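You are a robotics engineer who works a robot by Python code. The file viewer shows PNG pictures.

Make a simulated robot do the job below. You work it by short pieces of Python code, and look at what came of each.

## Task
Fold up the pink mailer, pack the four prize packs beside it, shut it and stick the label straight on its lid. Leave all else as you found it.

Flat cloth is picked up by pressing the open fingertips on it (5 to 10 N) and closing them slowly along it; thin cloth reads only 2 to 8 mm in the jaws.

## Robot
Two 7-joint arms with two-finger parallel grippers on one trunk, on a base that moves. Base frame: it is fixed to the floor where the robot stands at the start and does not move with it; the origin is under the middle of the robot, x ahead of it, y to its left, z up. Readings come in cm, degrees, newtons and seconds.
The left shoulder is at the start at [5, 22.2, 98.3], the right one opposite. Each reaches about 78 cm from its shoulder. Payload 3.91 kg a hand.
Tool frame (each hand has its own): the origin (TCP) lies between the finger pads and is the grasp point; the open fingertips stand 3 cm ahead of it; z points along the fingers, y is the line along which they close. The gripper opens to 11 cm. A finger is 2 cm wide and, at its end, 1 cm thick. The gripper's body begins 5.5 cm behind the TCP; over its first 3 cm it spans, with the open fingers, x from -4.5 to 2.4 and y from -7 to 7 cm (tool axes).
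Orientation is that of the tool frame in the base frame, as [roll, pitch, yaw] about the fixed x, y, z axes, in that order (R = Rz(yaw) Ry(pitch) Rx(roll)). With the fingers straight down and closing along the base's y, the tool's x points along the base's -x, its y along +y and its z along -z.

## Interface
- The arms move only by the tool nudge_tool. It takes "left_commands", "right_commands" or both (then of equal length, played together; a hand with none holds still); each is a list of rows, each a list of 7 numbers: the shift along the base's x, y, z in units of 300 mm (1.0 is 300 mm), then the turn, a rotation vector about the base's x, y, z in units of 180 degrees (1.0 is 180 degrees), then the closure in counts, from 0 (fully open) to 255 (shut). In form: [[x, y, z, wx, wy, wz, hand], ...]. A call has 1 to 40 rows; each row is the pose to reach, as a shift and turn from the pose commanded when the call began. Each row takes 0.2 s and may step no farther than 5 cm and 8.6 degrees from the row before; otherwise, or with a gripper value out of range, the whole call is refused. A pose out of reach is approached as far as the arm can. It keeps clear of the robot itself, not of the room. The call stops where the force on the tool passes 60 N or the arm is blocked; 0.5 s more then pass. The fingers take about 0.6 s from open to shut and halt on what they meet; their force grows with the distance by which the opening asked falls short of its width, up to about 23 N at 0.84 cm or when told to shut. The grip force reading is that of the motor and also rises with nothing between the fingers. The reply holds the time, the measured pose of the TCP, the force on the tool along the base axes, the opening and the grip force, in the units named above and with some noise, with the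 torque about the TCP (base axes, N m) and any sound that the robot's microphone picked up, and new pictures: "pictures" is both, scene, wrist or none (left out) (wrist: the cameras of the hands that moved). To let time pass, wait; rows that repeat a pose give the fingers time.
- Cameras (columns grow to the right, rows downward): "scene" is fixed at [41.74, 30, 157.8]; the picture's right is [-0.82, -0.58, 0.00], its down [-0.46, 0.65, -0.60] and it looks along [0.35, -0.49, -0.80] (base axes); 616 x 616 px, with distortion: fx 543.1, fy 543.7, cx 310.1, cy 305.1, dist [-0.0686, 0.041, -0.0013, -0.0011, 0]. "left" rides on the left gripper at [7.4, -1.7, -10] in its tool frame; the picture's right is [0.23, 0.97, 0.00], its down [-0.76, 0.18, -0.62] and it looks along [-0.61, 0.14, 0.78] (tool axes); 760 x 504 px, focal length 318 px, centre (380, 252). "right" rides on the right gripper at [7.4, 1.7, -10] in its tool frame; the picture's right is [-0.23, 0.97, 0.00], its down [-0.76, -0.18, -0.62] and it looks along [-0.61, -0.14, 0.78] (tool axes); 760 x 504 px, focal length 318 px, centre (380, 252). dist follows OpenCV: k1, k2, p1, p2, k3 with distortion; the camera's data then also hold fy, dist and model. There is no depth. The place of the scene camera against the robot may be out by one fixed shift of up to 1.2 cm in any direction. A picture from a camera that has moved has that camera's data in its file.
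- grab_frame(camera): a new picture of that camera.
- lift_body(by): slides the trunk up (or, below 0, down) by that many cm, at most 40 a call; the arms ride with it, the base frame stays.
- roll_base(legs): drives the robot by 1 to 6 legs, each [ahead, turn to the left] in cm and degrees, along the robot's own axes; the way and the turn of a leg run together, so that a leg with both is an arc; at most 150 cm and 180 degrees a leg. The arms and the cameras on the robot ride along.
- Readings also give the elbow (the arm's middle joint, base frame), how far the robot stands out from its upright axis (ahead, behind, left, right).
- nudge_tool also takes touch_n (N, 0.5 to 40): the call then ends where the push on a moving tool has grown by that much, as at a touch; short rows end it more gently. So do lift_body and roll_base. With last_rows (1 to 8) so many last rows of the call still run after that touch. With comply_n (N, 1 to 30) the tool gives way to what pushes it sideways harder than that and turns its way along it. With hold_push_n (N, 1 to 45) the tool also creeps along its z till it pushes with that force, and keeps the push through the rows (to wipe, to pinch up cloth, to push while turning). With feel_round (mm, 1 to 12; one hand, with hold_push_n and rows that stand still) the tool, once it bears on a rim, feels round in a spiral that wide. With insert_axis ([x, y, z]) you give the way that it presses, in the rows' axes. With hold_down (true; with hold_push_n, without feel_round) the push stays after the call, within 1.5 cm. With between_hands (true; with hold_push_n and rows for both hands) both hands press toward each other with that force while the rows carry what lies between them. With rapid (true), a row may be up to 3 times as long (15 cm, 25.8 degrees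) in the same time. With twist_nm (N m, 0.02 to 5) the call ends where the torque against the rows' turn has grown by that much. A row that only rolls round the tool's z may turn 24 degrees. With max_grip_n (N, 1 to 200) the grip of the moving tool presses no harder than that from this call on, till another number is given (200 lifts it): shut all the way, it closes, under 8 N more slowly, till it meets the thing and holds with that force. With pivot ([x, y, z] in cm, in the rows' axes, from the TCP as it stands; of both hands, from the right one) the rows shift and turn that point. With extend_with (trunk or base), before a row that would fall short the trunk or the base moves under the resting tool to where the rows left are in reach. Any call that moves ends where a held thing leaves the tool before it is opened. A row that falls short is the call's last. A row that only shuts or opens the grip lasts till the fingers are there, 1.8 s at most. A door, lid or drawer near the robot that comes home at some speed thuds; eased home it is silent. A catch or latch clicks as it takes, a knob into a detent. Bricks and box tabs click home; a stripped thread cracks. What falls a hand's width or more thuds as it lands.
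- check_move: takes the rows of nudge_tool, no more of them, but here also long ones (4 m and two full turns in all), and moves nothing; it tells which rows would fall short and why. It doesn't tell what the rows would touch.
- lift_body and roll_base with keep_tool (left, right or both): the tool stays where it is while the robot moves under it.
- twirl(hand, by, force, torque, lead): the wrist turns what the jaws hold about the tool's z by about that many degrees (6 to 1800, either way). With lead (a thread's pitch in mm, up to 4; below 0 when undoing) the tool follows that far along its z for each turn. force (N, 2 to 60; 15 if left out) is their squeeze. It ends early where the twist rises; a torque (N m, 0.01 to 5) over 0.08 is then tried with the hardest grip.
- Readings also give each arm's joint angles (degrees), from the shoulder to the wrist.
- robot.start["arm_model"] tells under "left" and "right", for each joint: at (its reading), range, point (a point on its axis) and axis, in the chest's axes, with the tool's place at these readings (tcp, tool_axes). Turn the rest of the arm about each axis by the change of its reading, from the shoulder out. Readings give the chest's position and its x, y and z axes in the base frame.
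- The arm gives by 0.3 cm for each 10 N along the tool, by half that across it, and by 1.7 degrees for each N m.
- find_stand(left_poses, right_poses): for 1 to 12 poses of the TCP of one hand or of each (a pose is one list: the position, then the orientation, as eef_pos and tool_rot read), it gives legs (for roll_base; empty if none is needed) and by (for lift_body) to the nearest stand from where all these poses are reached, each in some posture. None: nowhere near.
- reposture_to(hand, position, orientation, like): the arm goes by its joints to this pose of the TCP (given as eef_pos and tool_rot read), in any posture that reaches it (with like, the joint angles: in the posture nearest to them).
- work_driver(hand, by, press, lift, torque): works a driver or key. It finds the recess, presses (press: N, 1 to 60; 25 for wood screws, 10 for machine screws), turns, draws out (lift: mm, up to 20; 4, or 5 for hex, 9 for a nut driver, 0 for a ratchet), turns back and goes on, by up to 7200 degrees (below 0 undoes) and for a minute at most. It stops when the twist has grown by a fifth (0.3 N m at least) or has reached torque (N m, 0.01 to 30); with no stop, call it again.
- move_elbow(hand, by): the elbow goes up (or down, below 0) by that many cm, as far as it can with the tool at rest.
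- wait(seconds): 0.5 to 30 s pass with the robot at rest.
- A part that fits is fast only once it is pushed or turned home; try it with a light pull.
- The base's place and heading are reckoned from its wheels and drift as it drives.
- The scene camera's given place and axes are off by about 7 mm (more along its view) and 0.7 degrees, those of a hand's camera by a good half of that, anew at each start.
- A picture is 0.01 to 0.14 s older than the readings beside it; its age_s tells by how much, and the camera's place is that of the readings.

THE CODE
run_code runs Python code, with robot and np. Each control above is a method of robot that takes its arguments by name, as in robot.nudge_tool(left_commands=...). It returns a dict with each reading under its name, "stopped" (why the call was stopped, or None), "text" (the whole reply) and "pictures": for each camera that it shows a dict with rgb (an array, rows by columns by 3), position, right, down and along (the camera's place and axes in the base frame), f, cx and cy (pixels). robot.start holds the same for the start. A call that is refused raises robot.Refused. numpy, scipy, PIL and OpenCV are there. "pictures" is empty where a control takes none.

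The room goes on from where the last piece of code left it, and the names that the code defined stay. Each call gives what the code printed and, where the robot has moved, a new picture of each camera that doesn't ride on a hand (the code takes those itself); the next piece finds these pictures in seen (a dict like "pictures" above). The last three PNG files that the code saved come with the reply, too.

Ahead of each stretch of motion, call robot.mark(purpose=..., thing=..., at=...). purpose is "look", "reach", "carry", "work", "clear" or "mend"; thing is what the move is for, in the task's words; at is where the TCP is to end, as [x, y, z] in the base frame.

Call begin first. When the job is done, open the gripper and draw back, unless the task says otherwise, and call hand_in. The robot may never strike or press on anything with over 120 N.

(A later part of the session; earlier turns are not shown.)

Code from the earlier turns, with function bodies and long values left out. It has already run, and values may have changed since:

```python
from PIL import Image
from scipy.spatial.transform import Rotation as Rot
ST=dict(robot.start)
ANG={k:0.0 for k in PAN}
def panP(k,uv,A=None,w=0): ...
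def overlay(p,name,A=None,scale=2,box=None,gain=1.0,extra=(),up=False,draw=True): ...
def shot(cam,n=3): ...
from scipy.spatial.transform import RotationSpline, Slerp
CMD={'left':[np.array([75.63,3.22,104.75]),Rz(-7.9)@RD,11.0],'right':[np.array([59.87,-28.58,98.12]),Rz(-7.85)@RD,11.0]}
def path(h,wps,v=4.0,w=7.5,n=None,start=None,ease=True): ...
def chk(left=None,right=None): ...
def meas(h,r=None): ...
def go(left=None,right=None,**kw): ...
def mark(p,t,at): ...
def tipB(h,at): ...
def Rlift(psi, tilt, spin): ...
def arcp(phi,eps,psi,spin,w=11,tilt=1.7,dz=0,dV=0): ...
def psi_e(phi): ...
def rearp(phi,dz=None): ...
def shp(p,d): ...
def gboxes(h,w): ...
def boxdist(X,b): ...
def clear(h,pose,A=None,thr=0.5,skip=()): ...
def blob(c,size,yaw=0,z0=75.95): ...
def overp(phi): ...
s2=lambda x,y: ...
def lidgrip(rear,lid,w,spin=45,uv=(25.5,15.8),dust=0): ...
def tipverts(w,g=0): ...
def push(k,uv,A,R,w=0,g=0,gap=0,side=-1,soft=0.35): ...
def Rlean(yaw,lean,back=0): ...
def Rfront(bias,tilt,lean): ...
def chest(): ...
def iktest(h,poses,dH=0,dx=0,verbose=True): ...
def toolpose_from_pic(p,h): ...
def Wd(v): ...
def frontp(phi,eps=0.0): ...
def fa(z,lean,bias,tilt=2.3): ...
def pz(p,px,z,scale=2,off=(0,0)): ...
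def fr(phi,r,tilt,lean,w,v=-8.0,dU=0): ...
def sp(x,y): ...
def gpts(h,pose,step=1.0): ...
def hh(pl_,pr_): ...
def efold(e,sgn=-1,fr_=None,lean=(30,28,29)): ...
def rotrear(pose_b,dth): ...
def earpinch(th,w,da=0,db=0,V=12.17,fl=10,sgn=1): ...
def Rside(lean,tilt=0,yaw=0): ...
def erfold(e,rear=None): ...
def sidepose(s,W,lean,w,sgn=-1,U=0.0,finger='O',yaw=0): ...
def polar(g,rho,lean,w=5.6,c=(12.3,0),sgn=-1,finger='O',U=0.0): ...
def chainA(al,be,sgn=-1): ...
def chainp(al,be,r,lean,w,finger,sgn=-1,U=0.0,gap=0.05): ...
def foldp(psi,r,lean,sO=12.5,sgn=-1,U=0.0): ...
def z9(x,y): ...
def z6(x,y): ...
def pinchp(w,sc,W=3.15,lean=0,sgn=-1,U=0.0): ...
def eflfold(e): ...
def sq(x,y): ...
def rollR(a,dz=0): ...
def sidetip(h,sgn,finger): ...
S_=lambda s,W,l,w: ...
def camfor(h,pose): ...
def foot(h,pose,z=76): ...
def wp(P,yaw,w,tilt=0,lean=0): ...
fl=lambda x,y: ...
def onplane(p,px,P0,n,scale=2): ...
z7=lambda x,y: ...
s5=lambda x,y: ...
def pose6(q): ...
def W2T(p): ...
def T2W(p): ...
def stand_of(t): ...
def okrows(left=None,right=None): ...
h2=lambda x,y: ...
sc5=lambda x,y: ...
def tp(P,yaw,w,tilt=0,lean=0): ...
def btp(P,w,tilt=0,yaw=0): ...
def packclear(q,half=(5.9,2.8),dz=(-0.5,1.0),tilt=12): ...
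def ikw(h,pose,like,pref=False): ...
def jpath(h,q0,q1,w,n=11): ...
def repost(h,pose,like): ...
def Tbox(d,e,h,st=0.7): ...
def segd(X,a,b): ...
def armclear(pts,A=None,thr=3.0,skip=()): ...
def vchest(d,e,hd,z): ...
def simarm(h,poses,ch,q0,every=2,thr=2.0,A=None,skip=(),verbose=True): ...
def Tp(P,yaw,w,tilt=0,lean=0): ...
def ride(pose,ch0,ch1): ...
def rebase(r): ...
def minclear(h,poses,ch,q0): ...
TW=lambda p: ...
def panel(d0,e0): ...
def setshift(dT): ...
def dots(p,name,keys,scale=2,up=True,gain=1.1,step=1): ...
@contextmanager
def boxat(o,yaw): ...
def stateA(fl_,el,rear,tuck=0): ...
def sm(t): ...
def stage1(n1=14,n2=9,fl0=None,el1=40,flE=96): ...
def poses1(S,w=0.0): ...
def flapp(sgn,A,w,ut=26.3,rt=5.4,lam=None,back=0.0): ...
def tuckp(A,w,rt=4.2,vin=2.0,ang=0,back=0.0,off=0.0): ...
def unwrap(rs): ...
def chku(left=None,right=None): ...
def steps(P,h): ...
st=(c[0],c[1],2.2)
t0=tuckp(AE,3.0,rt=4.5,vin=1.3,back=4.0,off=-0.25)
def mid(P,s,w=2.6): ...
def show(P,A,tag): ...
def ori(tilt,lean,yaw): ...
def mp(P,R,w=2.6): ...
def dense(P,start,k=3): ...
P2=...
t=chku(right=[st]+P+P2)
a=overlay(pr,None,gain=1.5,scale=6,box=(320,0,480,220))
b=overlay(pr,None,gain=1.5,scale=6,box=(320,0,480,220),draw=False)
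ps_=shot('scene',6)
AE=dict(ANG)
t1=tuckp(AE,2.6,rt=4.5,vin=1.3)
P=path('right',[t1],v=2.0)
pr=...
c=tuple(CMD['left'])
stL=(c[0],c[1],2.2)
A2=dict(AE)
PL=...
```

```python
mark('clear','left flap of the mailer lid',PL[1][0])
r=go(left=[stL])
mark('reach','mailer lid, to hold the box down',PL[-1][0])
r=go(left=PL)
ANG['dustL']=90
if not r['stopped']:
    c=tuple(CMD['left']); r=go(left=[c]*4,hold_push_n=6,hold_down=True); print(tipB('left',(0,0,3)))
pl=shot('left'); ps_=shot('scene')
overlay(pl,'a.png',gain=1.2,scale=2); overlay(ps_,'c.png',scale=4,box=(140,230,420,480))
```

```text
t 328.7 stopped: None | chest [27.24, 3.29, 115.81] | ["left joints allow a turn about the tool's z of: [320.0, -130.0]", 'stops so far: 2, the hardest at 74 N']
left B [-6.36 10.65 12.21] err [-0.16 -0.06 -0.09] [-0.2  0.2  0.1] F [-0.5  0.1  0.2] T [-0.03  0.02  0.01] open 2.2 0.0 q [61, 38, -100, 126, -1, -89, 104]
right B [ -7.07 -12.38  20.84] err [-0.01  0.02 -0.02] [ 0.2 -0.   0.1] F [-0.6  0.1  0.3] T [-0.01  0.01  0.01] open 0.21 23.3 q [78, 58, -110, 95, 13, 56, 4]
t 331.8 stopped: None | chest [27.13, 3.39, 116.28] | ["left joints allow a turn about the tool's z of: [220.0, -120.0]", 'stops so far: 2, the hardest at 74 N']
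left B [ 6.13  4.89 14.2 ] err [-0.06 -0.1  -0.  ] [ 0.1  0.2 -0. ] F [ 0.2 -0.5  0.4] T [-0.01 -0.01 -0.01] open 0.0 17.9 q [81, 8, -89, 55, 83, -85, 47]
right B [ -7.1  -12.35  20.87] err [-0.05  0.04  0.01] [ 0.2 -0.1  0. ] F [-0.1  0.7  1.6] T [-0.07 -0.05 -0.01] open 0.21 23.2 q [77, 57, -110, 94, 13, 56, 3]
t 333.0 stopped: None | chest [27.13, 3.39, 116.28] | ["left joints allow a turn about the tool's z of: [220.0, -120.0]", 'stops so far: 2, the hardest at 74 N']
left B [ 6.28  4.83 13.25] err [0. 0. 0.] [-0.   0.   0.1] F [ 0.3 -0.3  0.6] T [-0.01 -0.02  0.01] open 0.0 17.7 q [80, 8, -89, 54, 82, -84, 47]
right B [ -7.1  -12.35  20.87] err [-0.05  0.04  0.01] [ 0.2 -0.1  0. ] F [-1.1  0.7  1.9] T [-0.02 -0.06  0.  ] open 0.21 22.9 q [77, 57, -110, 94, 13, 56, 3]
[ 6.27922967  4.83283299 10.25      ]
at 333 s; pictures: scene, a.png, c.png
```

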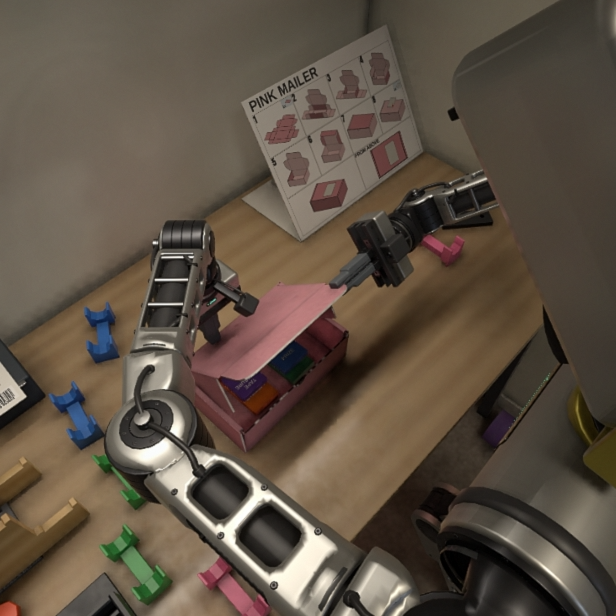

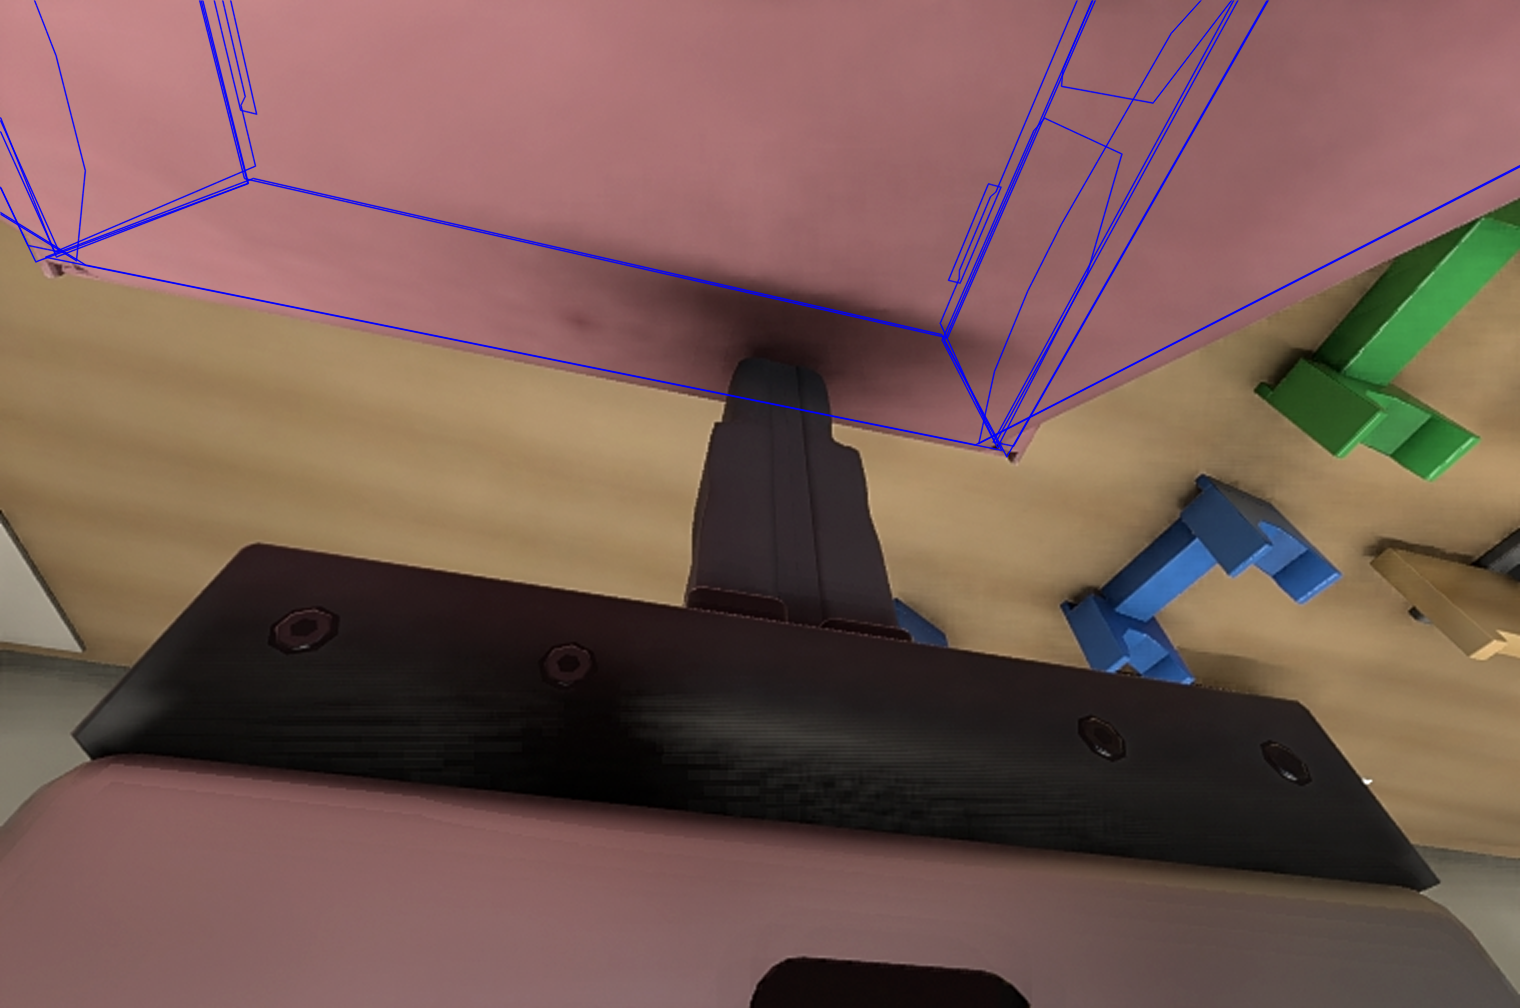

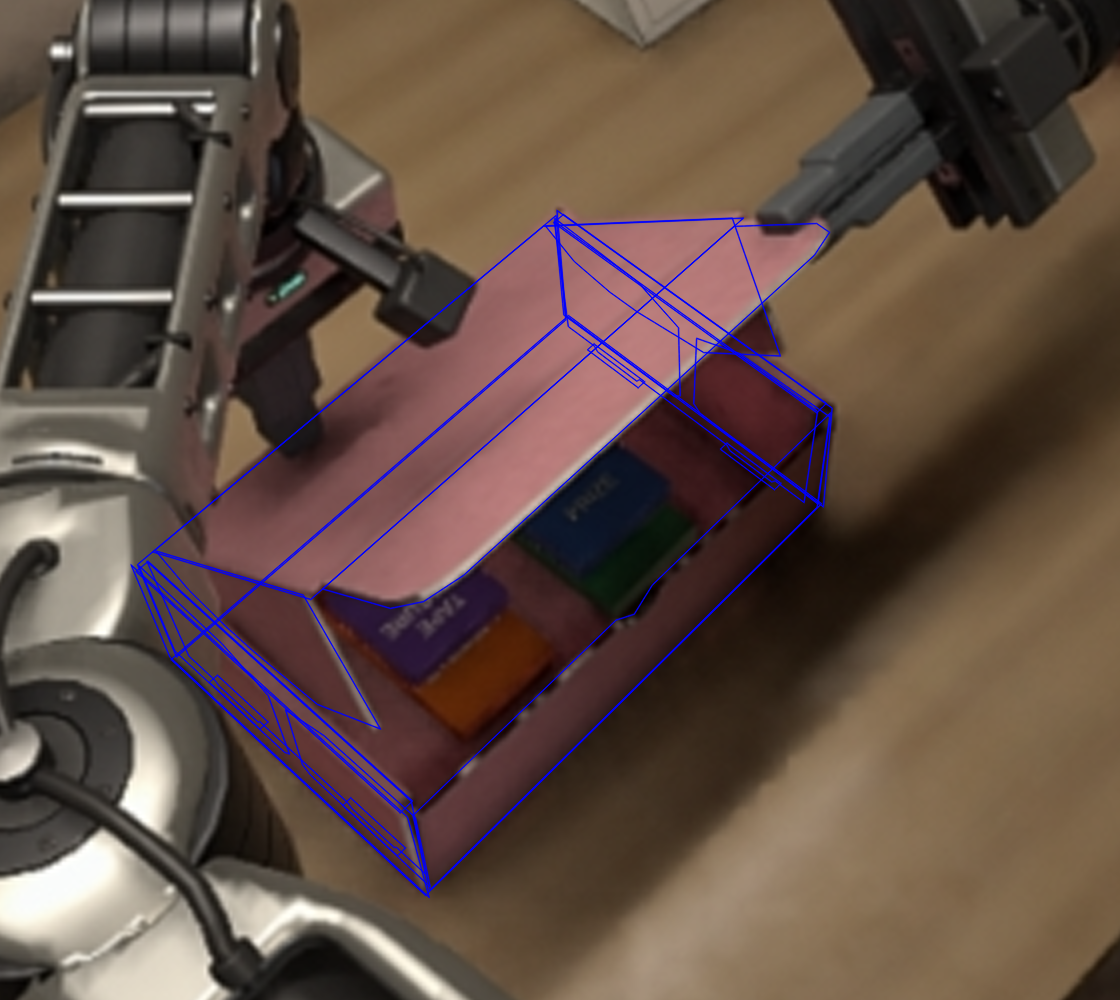

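```python
c=tuple(CMD['left']); r=go(left=[c]*4,hold_push_n=6,hold_down=True); print(tipB('left',(0,0,3)),r['text'][-200:])
ps_=shot('scene'); overlay(ps_,'c.png',scale=4,box=(140,230,420,480))
```

```text
t 334.0 stopped: None | chest [27.1, 3.39, 116.28] | ["left joints allow a turn about the tool's z of: [220.0, -120.0]", 'stops so far: 2, the hardest at 74 N']
left B [ 6.24  4.8  13.26] err [ 0.02 -0.01  0.15] [-0.1  0.   0.1] F [ 1.1 -0.8  4.9] T [-0.    0.01 -0.02] open 0.0 17.7 q [80, 8, -89, 54, 82, -84, 47]
right B [ -7.11 -12.35  20.86] err [-0.06  0.04  0.  ] [ 0.2 -0.1  0. ] F [0.1 0.5 2. ] T [-0.05 -0.06  0.  ] open 0.21 23.1 q [77, 57, -110, 94, 13, 56, 3]
[ 6.24259379  4.79358022 10.26000457] 3]
stands out: [60.2, 29.3, 30.6, 53.1]
chest position: [27.1, 3.39, 116.28]
chest axes: [[0.9946, -0.1041, 0.0005], [0.1041, 0.9946, 0.0], [-0.0005, 0.0001, 1.0]]
stops so far: 2, the hardest at 74 N
at 334 s; pictures: scene, c.png
```

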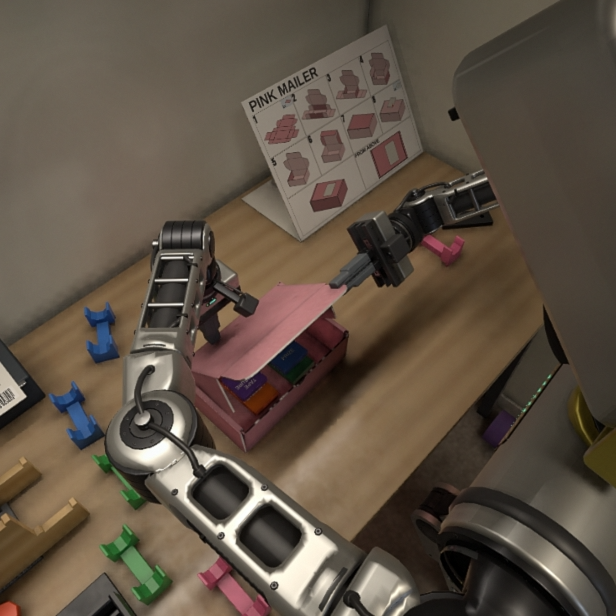

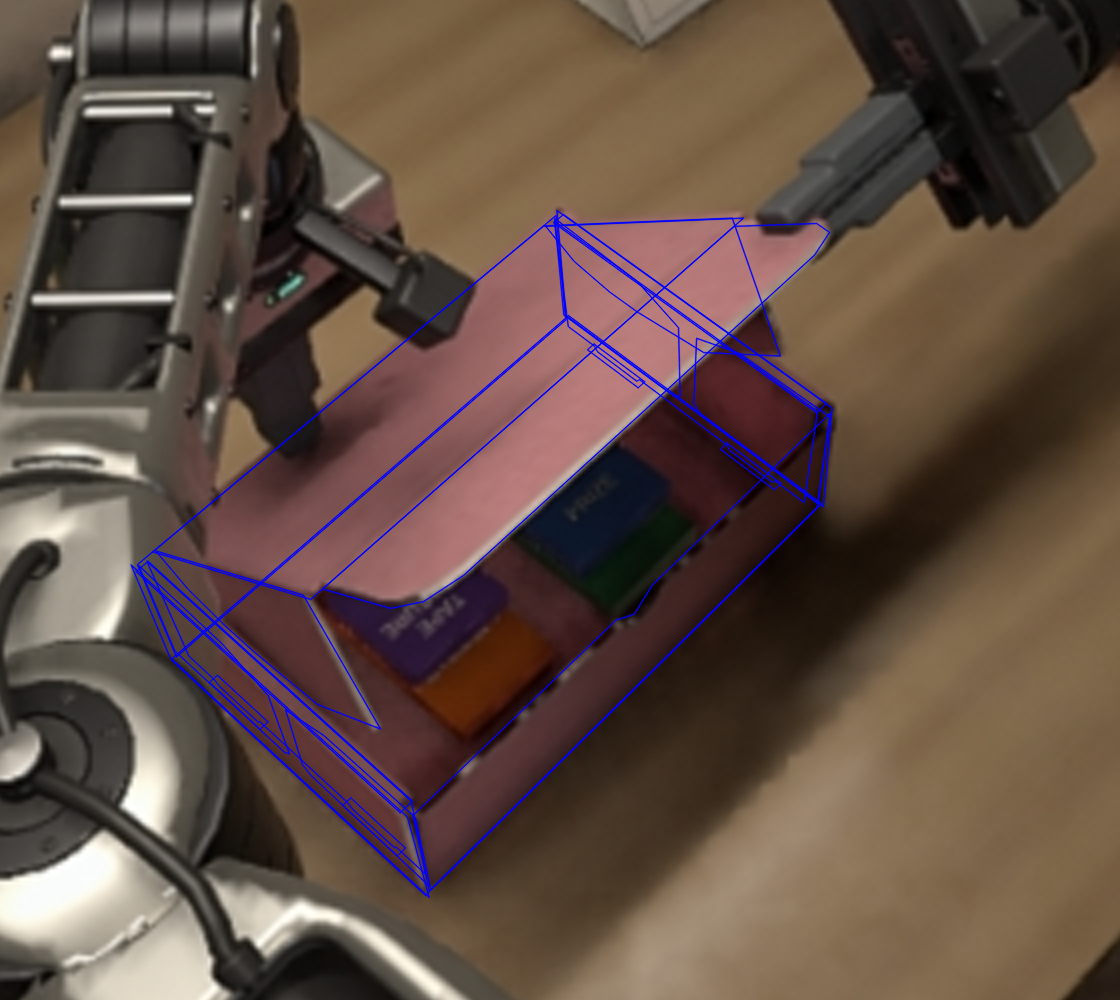

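```python
def tk(th,el,rear=89.5,w=0.0,back=0.0): return tuckp(stateA([90,90],el,rear,th),w,rt=4.5,vin=1.3,back=back)
n=17; seq=[]
for i in range(1,n+1):
    t=i/n; s=0.6*t+0.4*sm(t); th=101*s; el=41-9*sm((t-0.45)/0.55); seq.append((th,el))
P=[tk(*x) for x in seq]; print(steps(P,'right'),min(hh(tuple(CMD['left']),q) for q in P))
A=stateA([90,90],32,89.5,101); print(panP('tuck',(38.3,0),A,w=-0.27),panP('front',(-15.65,5),A), clear('right',(P[-1][0],P[-1][1],0.25),A,thr=1.0,skip=('tuck',)))
if chk(right=P):
    mark('work','tuck of the mailer lid',tk(101,21)[0])
    r=go(right=P,touch_n=10)
    if not r['stopped']: ANG.update(A)
    print(tipB('left',(0,0,3)))
    pr=shot('right'); ps_=shot('scene')
    overlay(pr,'a.png',gain=1.3,scale=2); overlay(ps_,'c.png',scale=5,box=(160,260,400,470),gain=1.3)
```

```text
(np.float64(0.84), np.float64(8.1)) (10.6, 'f-')
[[-7.94542903  0.          9.22084253]] [[-8.07224653  5.          7.74699343]] f+/dustR:0.2 f+b/dustR:0.8
check: every row is in reach
t 338.9 stopped: None | chest [27.1, 3.31, 116.3] | ["right joints allow a turn about the tool's z of: [300.0, -100.0]", 'stops so far: 2, the hardest at 74 N']
left B [ 6.32  4.94 12.6 ] err [ 0.09  0.13 -0.51] [ 0.   0.1 -0. ] F [0.1 0.2 4.7] T [ 0.02  0.04 -0.01] open 0.0 18.1 q [80, 8, -89, 54, 82, -84, 46]
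right B [ -6.87 -12.58  11.89] err [-0.04 -0.16  0.13] [ 0.1 -0.1  0.3] F [-1.1 -1.6  0.1] T [0.02 0.1  0.07] open 0.21 23.3 q [50, 50, -86, 78, -3, 62, -104]
[6.31326693 4.93751161 9.60000457]
at 339 s; pictures: scene, a.png, c.png
```

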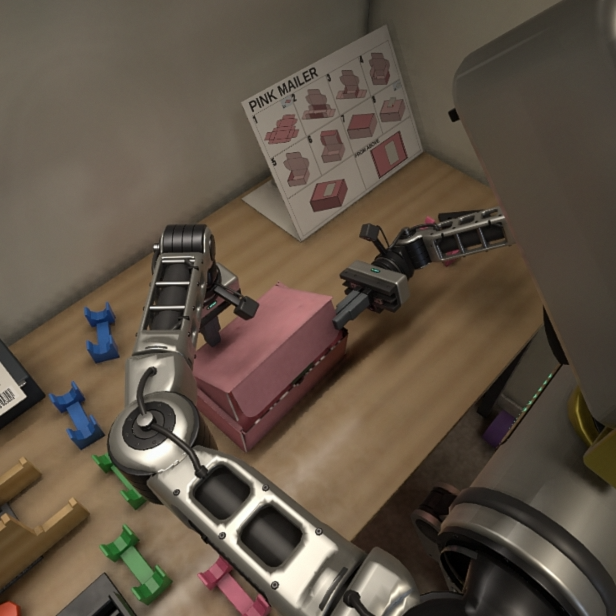

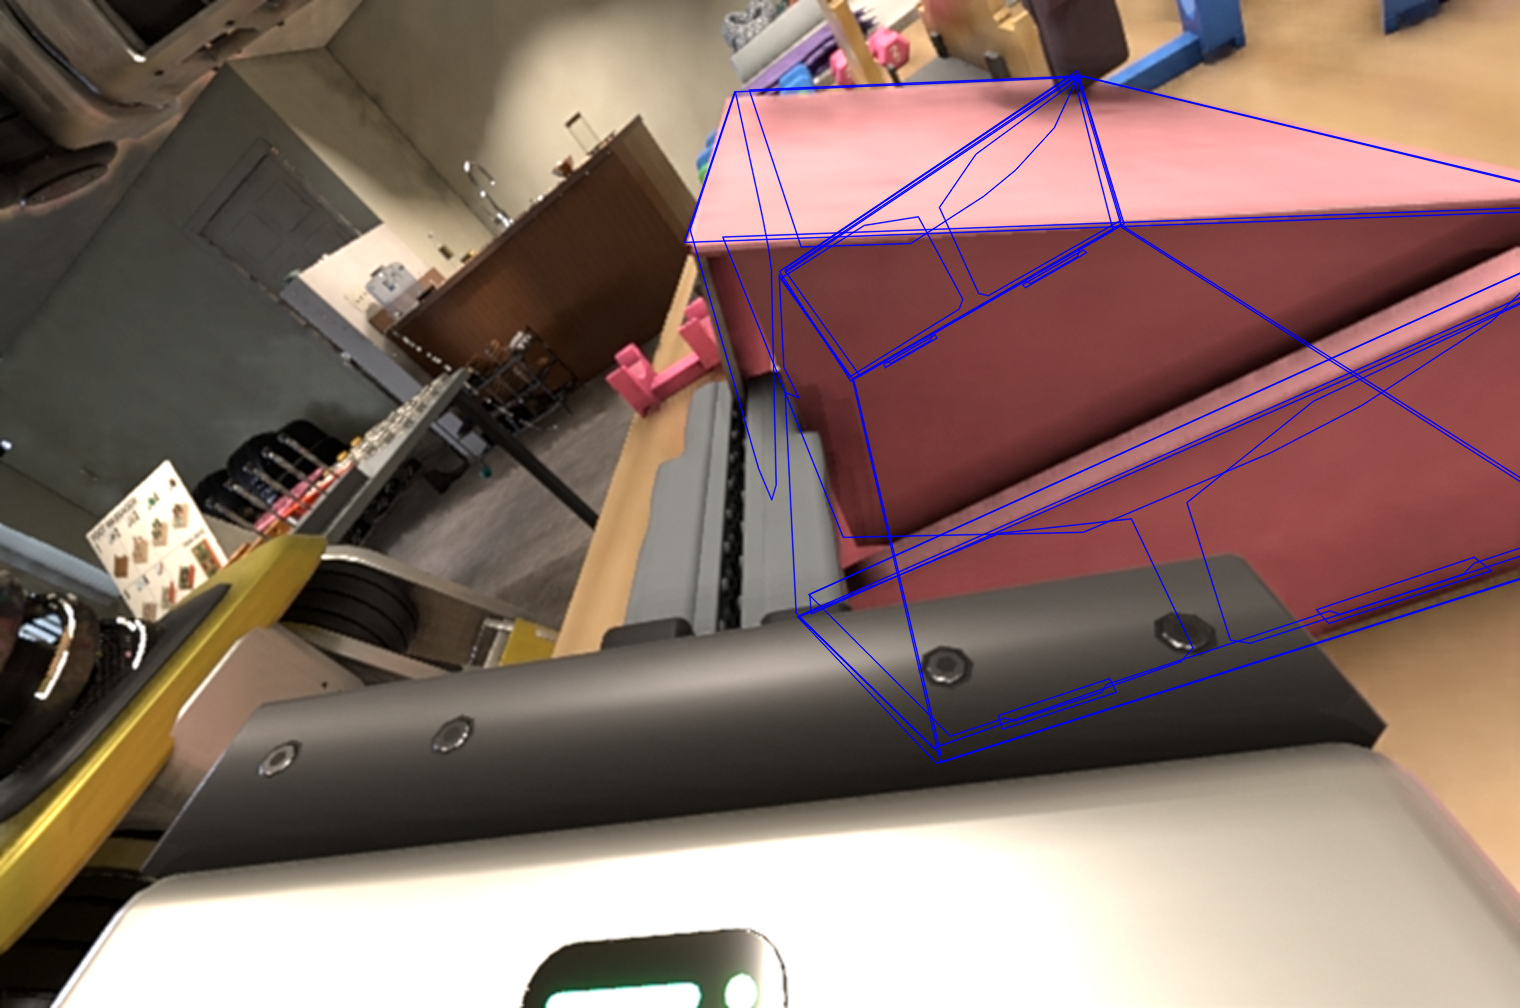

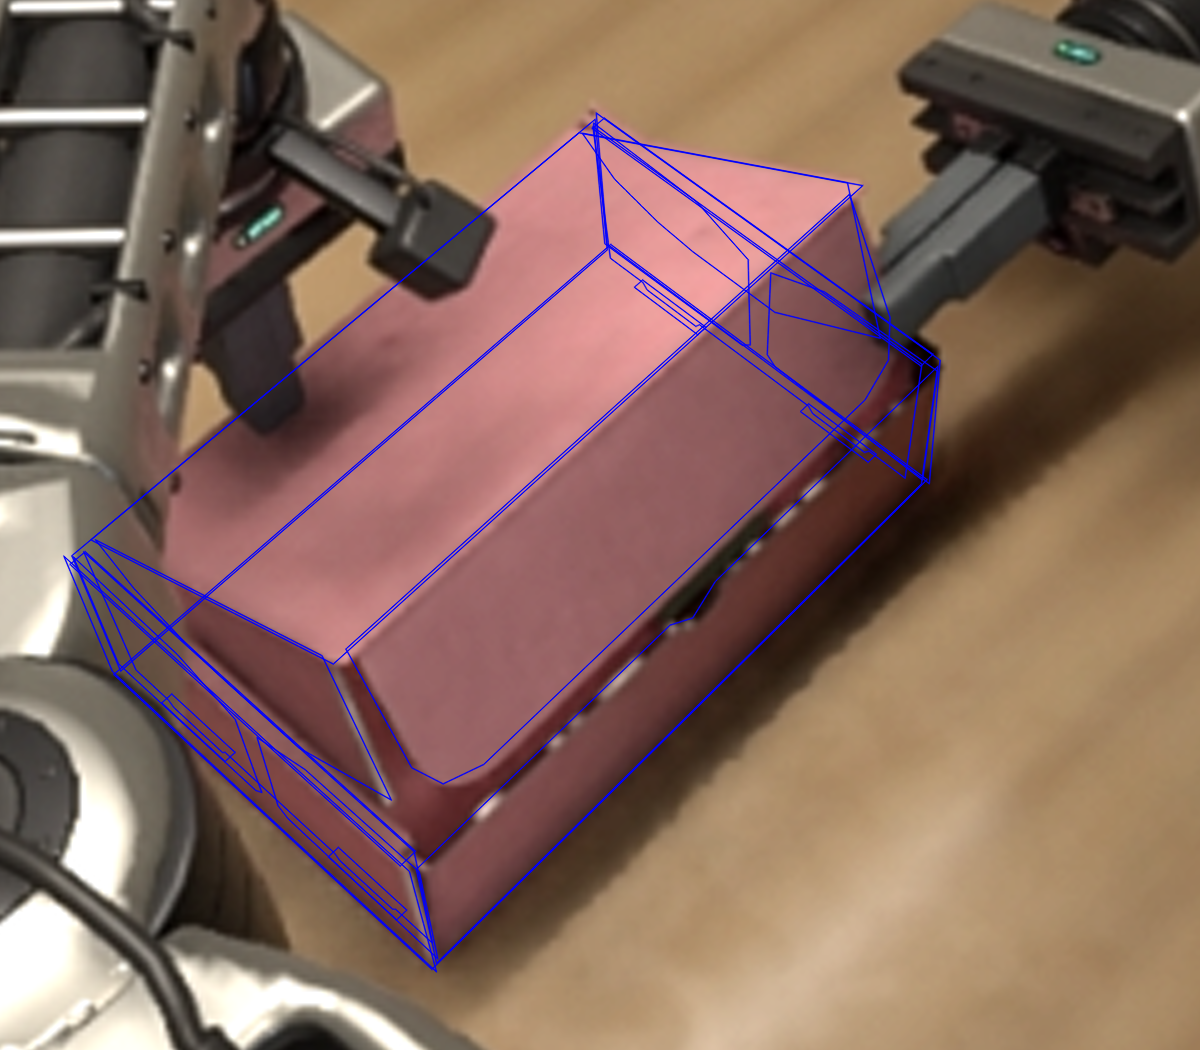

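```python
pr=shot('right',6); ps_=shot('scene',8)
a=overlay(pr,None,gain=1.6,scale=7,box=(335,110,460,310)); b=overlay(pr,None,gain=1.6,scale=7,box=(335,110,460,310),draw=False)
Image.fromarray(np.hstack([a,b])).save('a.png')
overlay(ps_,'b.png',scale=11,box=(220,315,355,450),gain=1.8,draw=False); overlay(ps_,'c.png',scale=11,box=(220,315,355,450),gain=1.8)
```

```text
at 339 s; pictures: a.png, b.png, c.png
```

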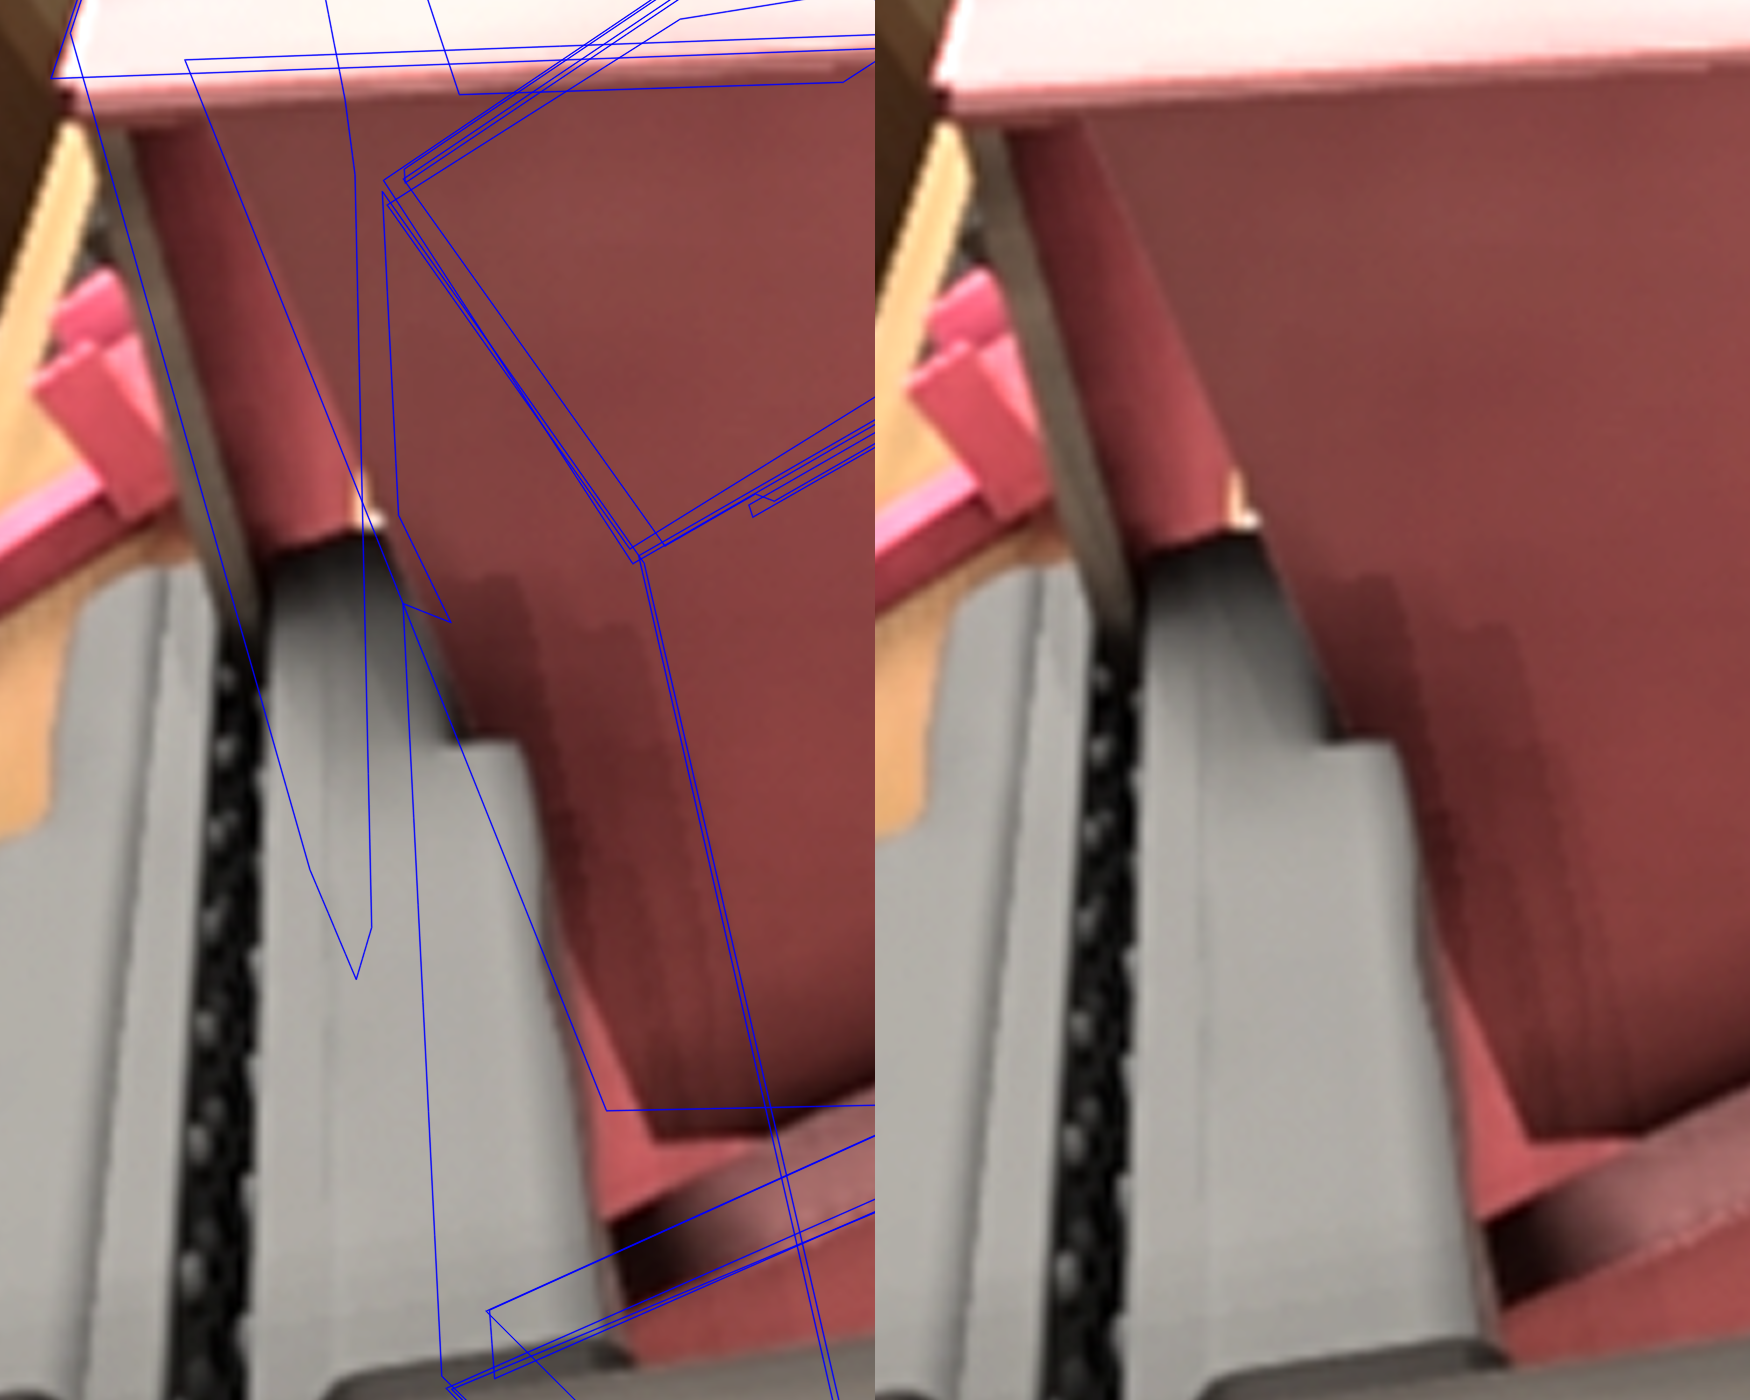

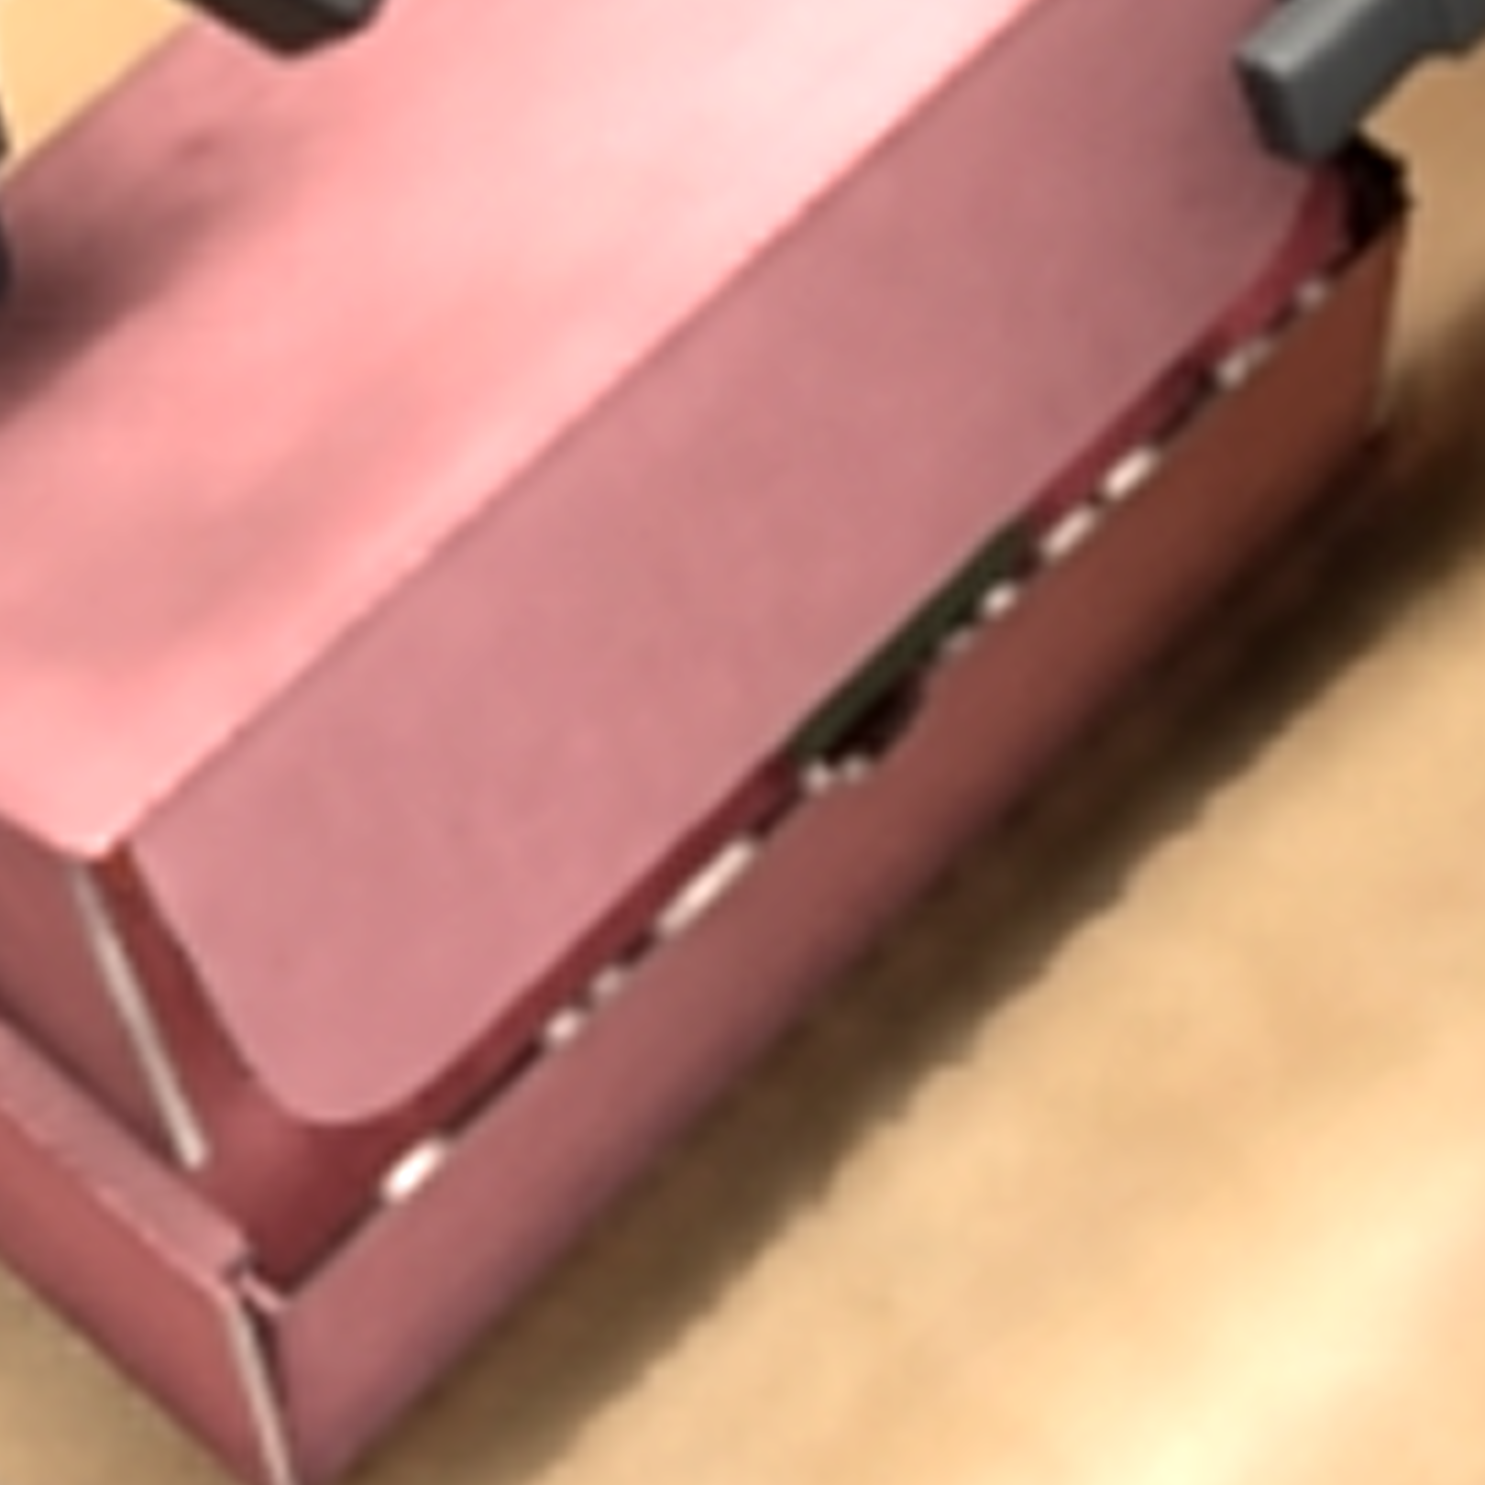

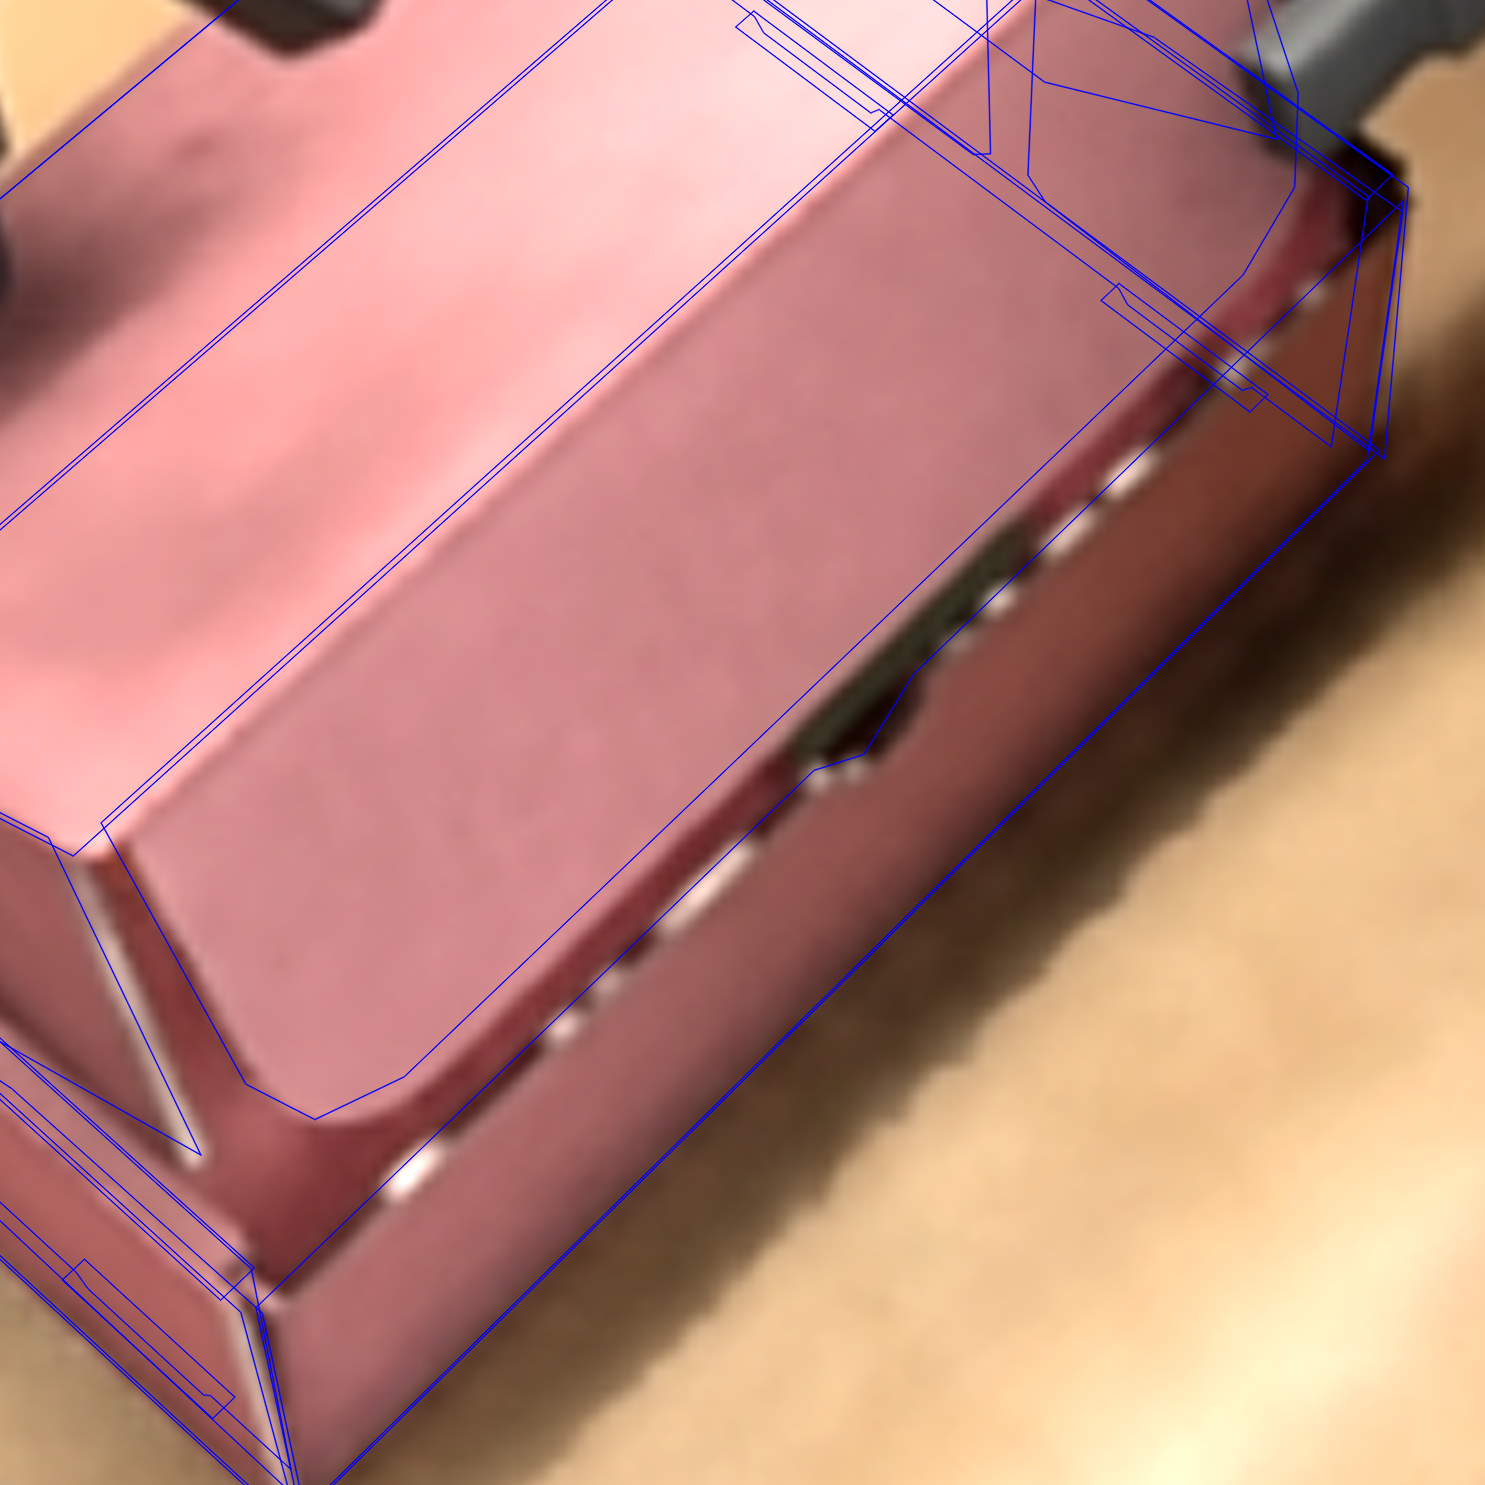

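```python
seq=[(102,31.5,89.2),(103,30.3,88.8),(103,28.8,88.6),(103,27.3,88.6),(103,25.8,88.6),(102.5,24.5,88.6),(102,23.3,88.6)]
P=[tk(*x) for x in seq]
for x,q in zip(seq,P):
    A=stateA([90,90],x[1],x[2],x[0]); print(x,panP('tuck',(38.3,0),A,w=-0.27)[0].round(2),clear('right',(q[0],q[1],0.25),A,thr=0.9,skip=('tuck','dustR')))
r=go(right=P,touch_n=3.5)
k=int(np.argmin([np.linalg.norm(q[0]-meas('right')[0]) for q in P])); x=seq[k]; ANG.update(stateA([90,90],x[1],x[2],x[0])); print(x,tipB('left',(0,0,3)))
pr=shot('right'); ps_=shot('scene',6)
overlay(pr,'a.png',gain=1.3,scale=2); overlay(ps_,'b.png',scale=11,box=(220,315,355,450),gain=1.8,draw=False)
```

```text
(102, 31.5, 89.2) [-7.8   0.    9.04] 
(103, 30.3, 88.8) [-7.65  0.    8.66] 
(103, 28.8, 88.6) [-7.64  0.    8.25] 
(103, 27.3, 88.6) [-7.65  0.    7.84] 
(103, 25.8, 88.6) [-7.65  0.    7.43] 
(102.5, 24.5, 88.6) [-7.7   0.    7.09] f+/outR:0.8 f+b/outR:0.6 f+/topR:0.8 f+b/topR:0.6 f+/inR:0.8 f+b/inR:0.8
(102, 23.3, 88.6) [-7.74  0.    6.77] f-b/front:0.9 f+/efR:0.8 f+b/efR:0.7 f+/outR:0.5 f+b/outR:0.3 f-/outR:0.8 f-b/outR:0.7 f+/topR:0.5 f+b/topR:0.3 f-/topR:0.7 f-b/topR:0.6 f+/inR:0.5 f+b/inR:0.6 f-/inR:0.7 f-b/inR:0.8
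t 340.8 stopped: None | chest [27.13, 3.31, 116.3] | ["right joints allow a turn about the tool's z of: [310.0, -80.0]", 'stops so far: 2, the hardest at 74 N']
left B [ 6.17  4.92 12.11] err [-0.06  0.11 -1.  ] [0.1 0.1 0.1] F [0.4 2.  5. ] T [ 0.07  0.05 -0.01] open 0.0 18.0 q [79, 8, -89, 54, 82, -84, 47]
right B [ -6.99 -12.46   9.44] err [ 0.08 -0.06 -0.  ] [0.2 0.2 0.3] F [-0.7 -3.1  0.6] T [0.12 0.09 0.08] open 0.21 23.2 q [46, 47, -84, 74, -5, 64, -115]
(102, 23.3, 88.6) [6.16407953 4.92705917 9.11000914]
at 341 s; pictures: scene, a.png, b.png
```

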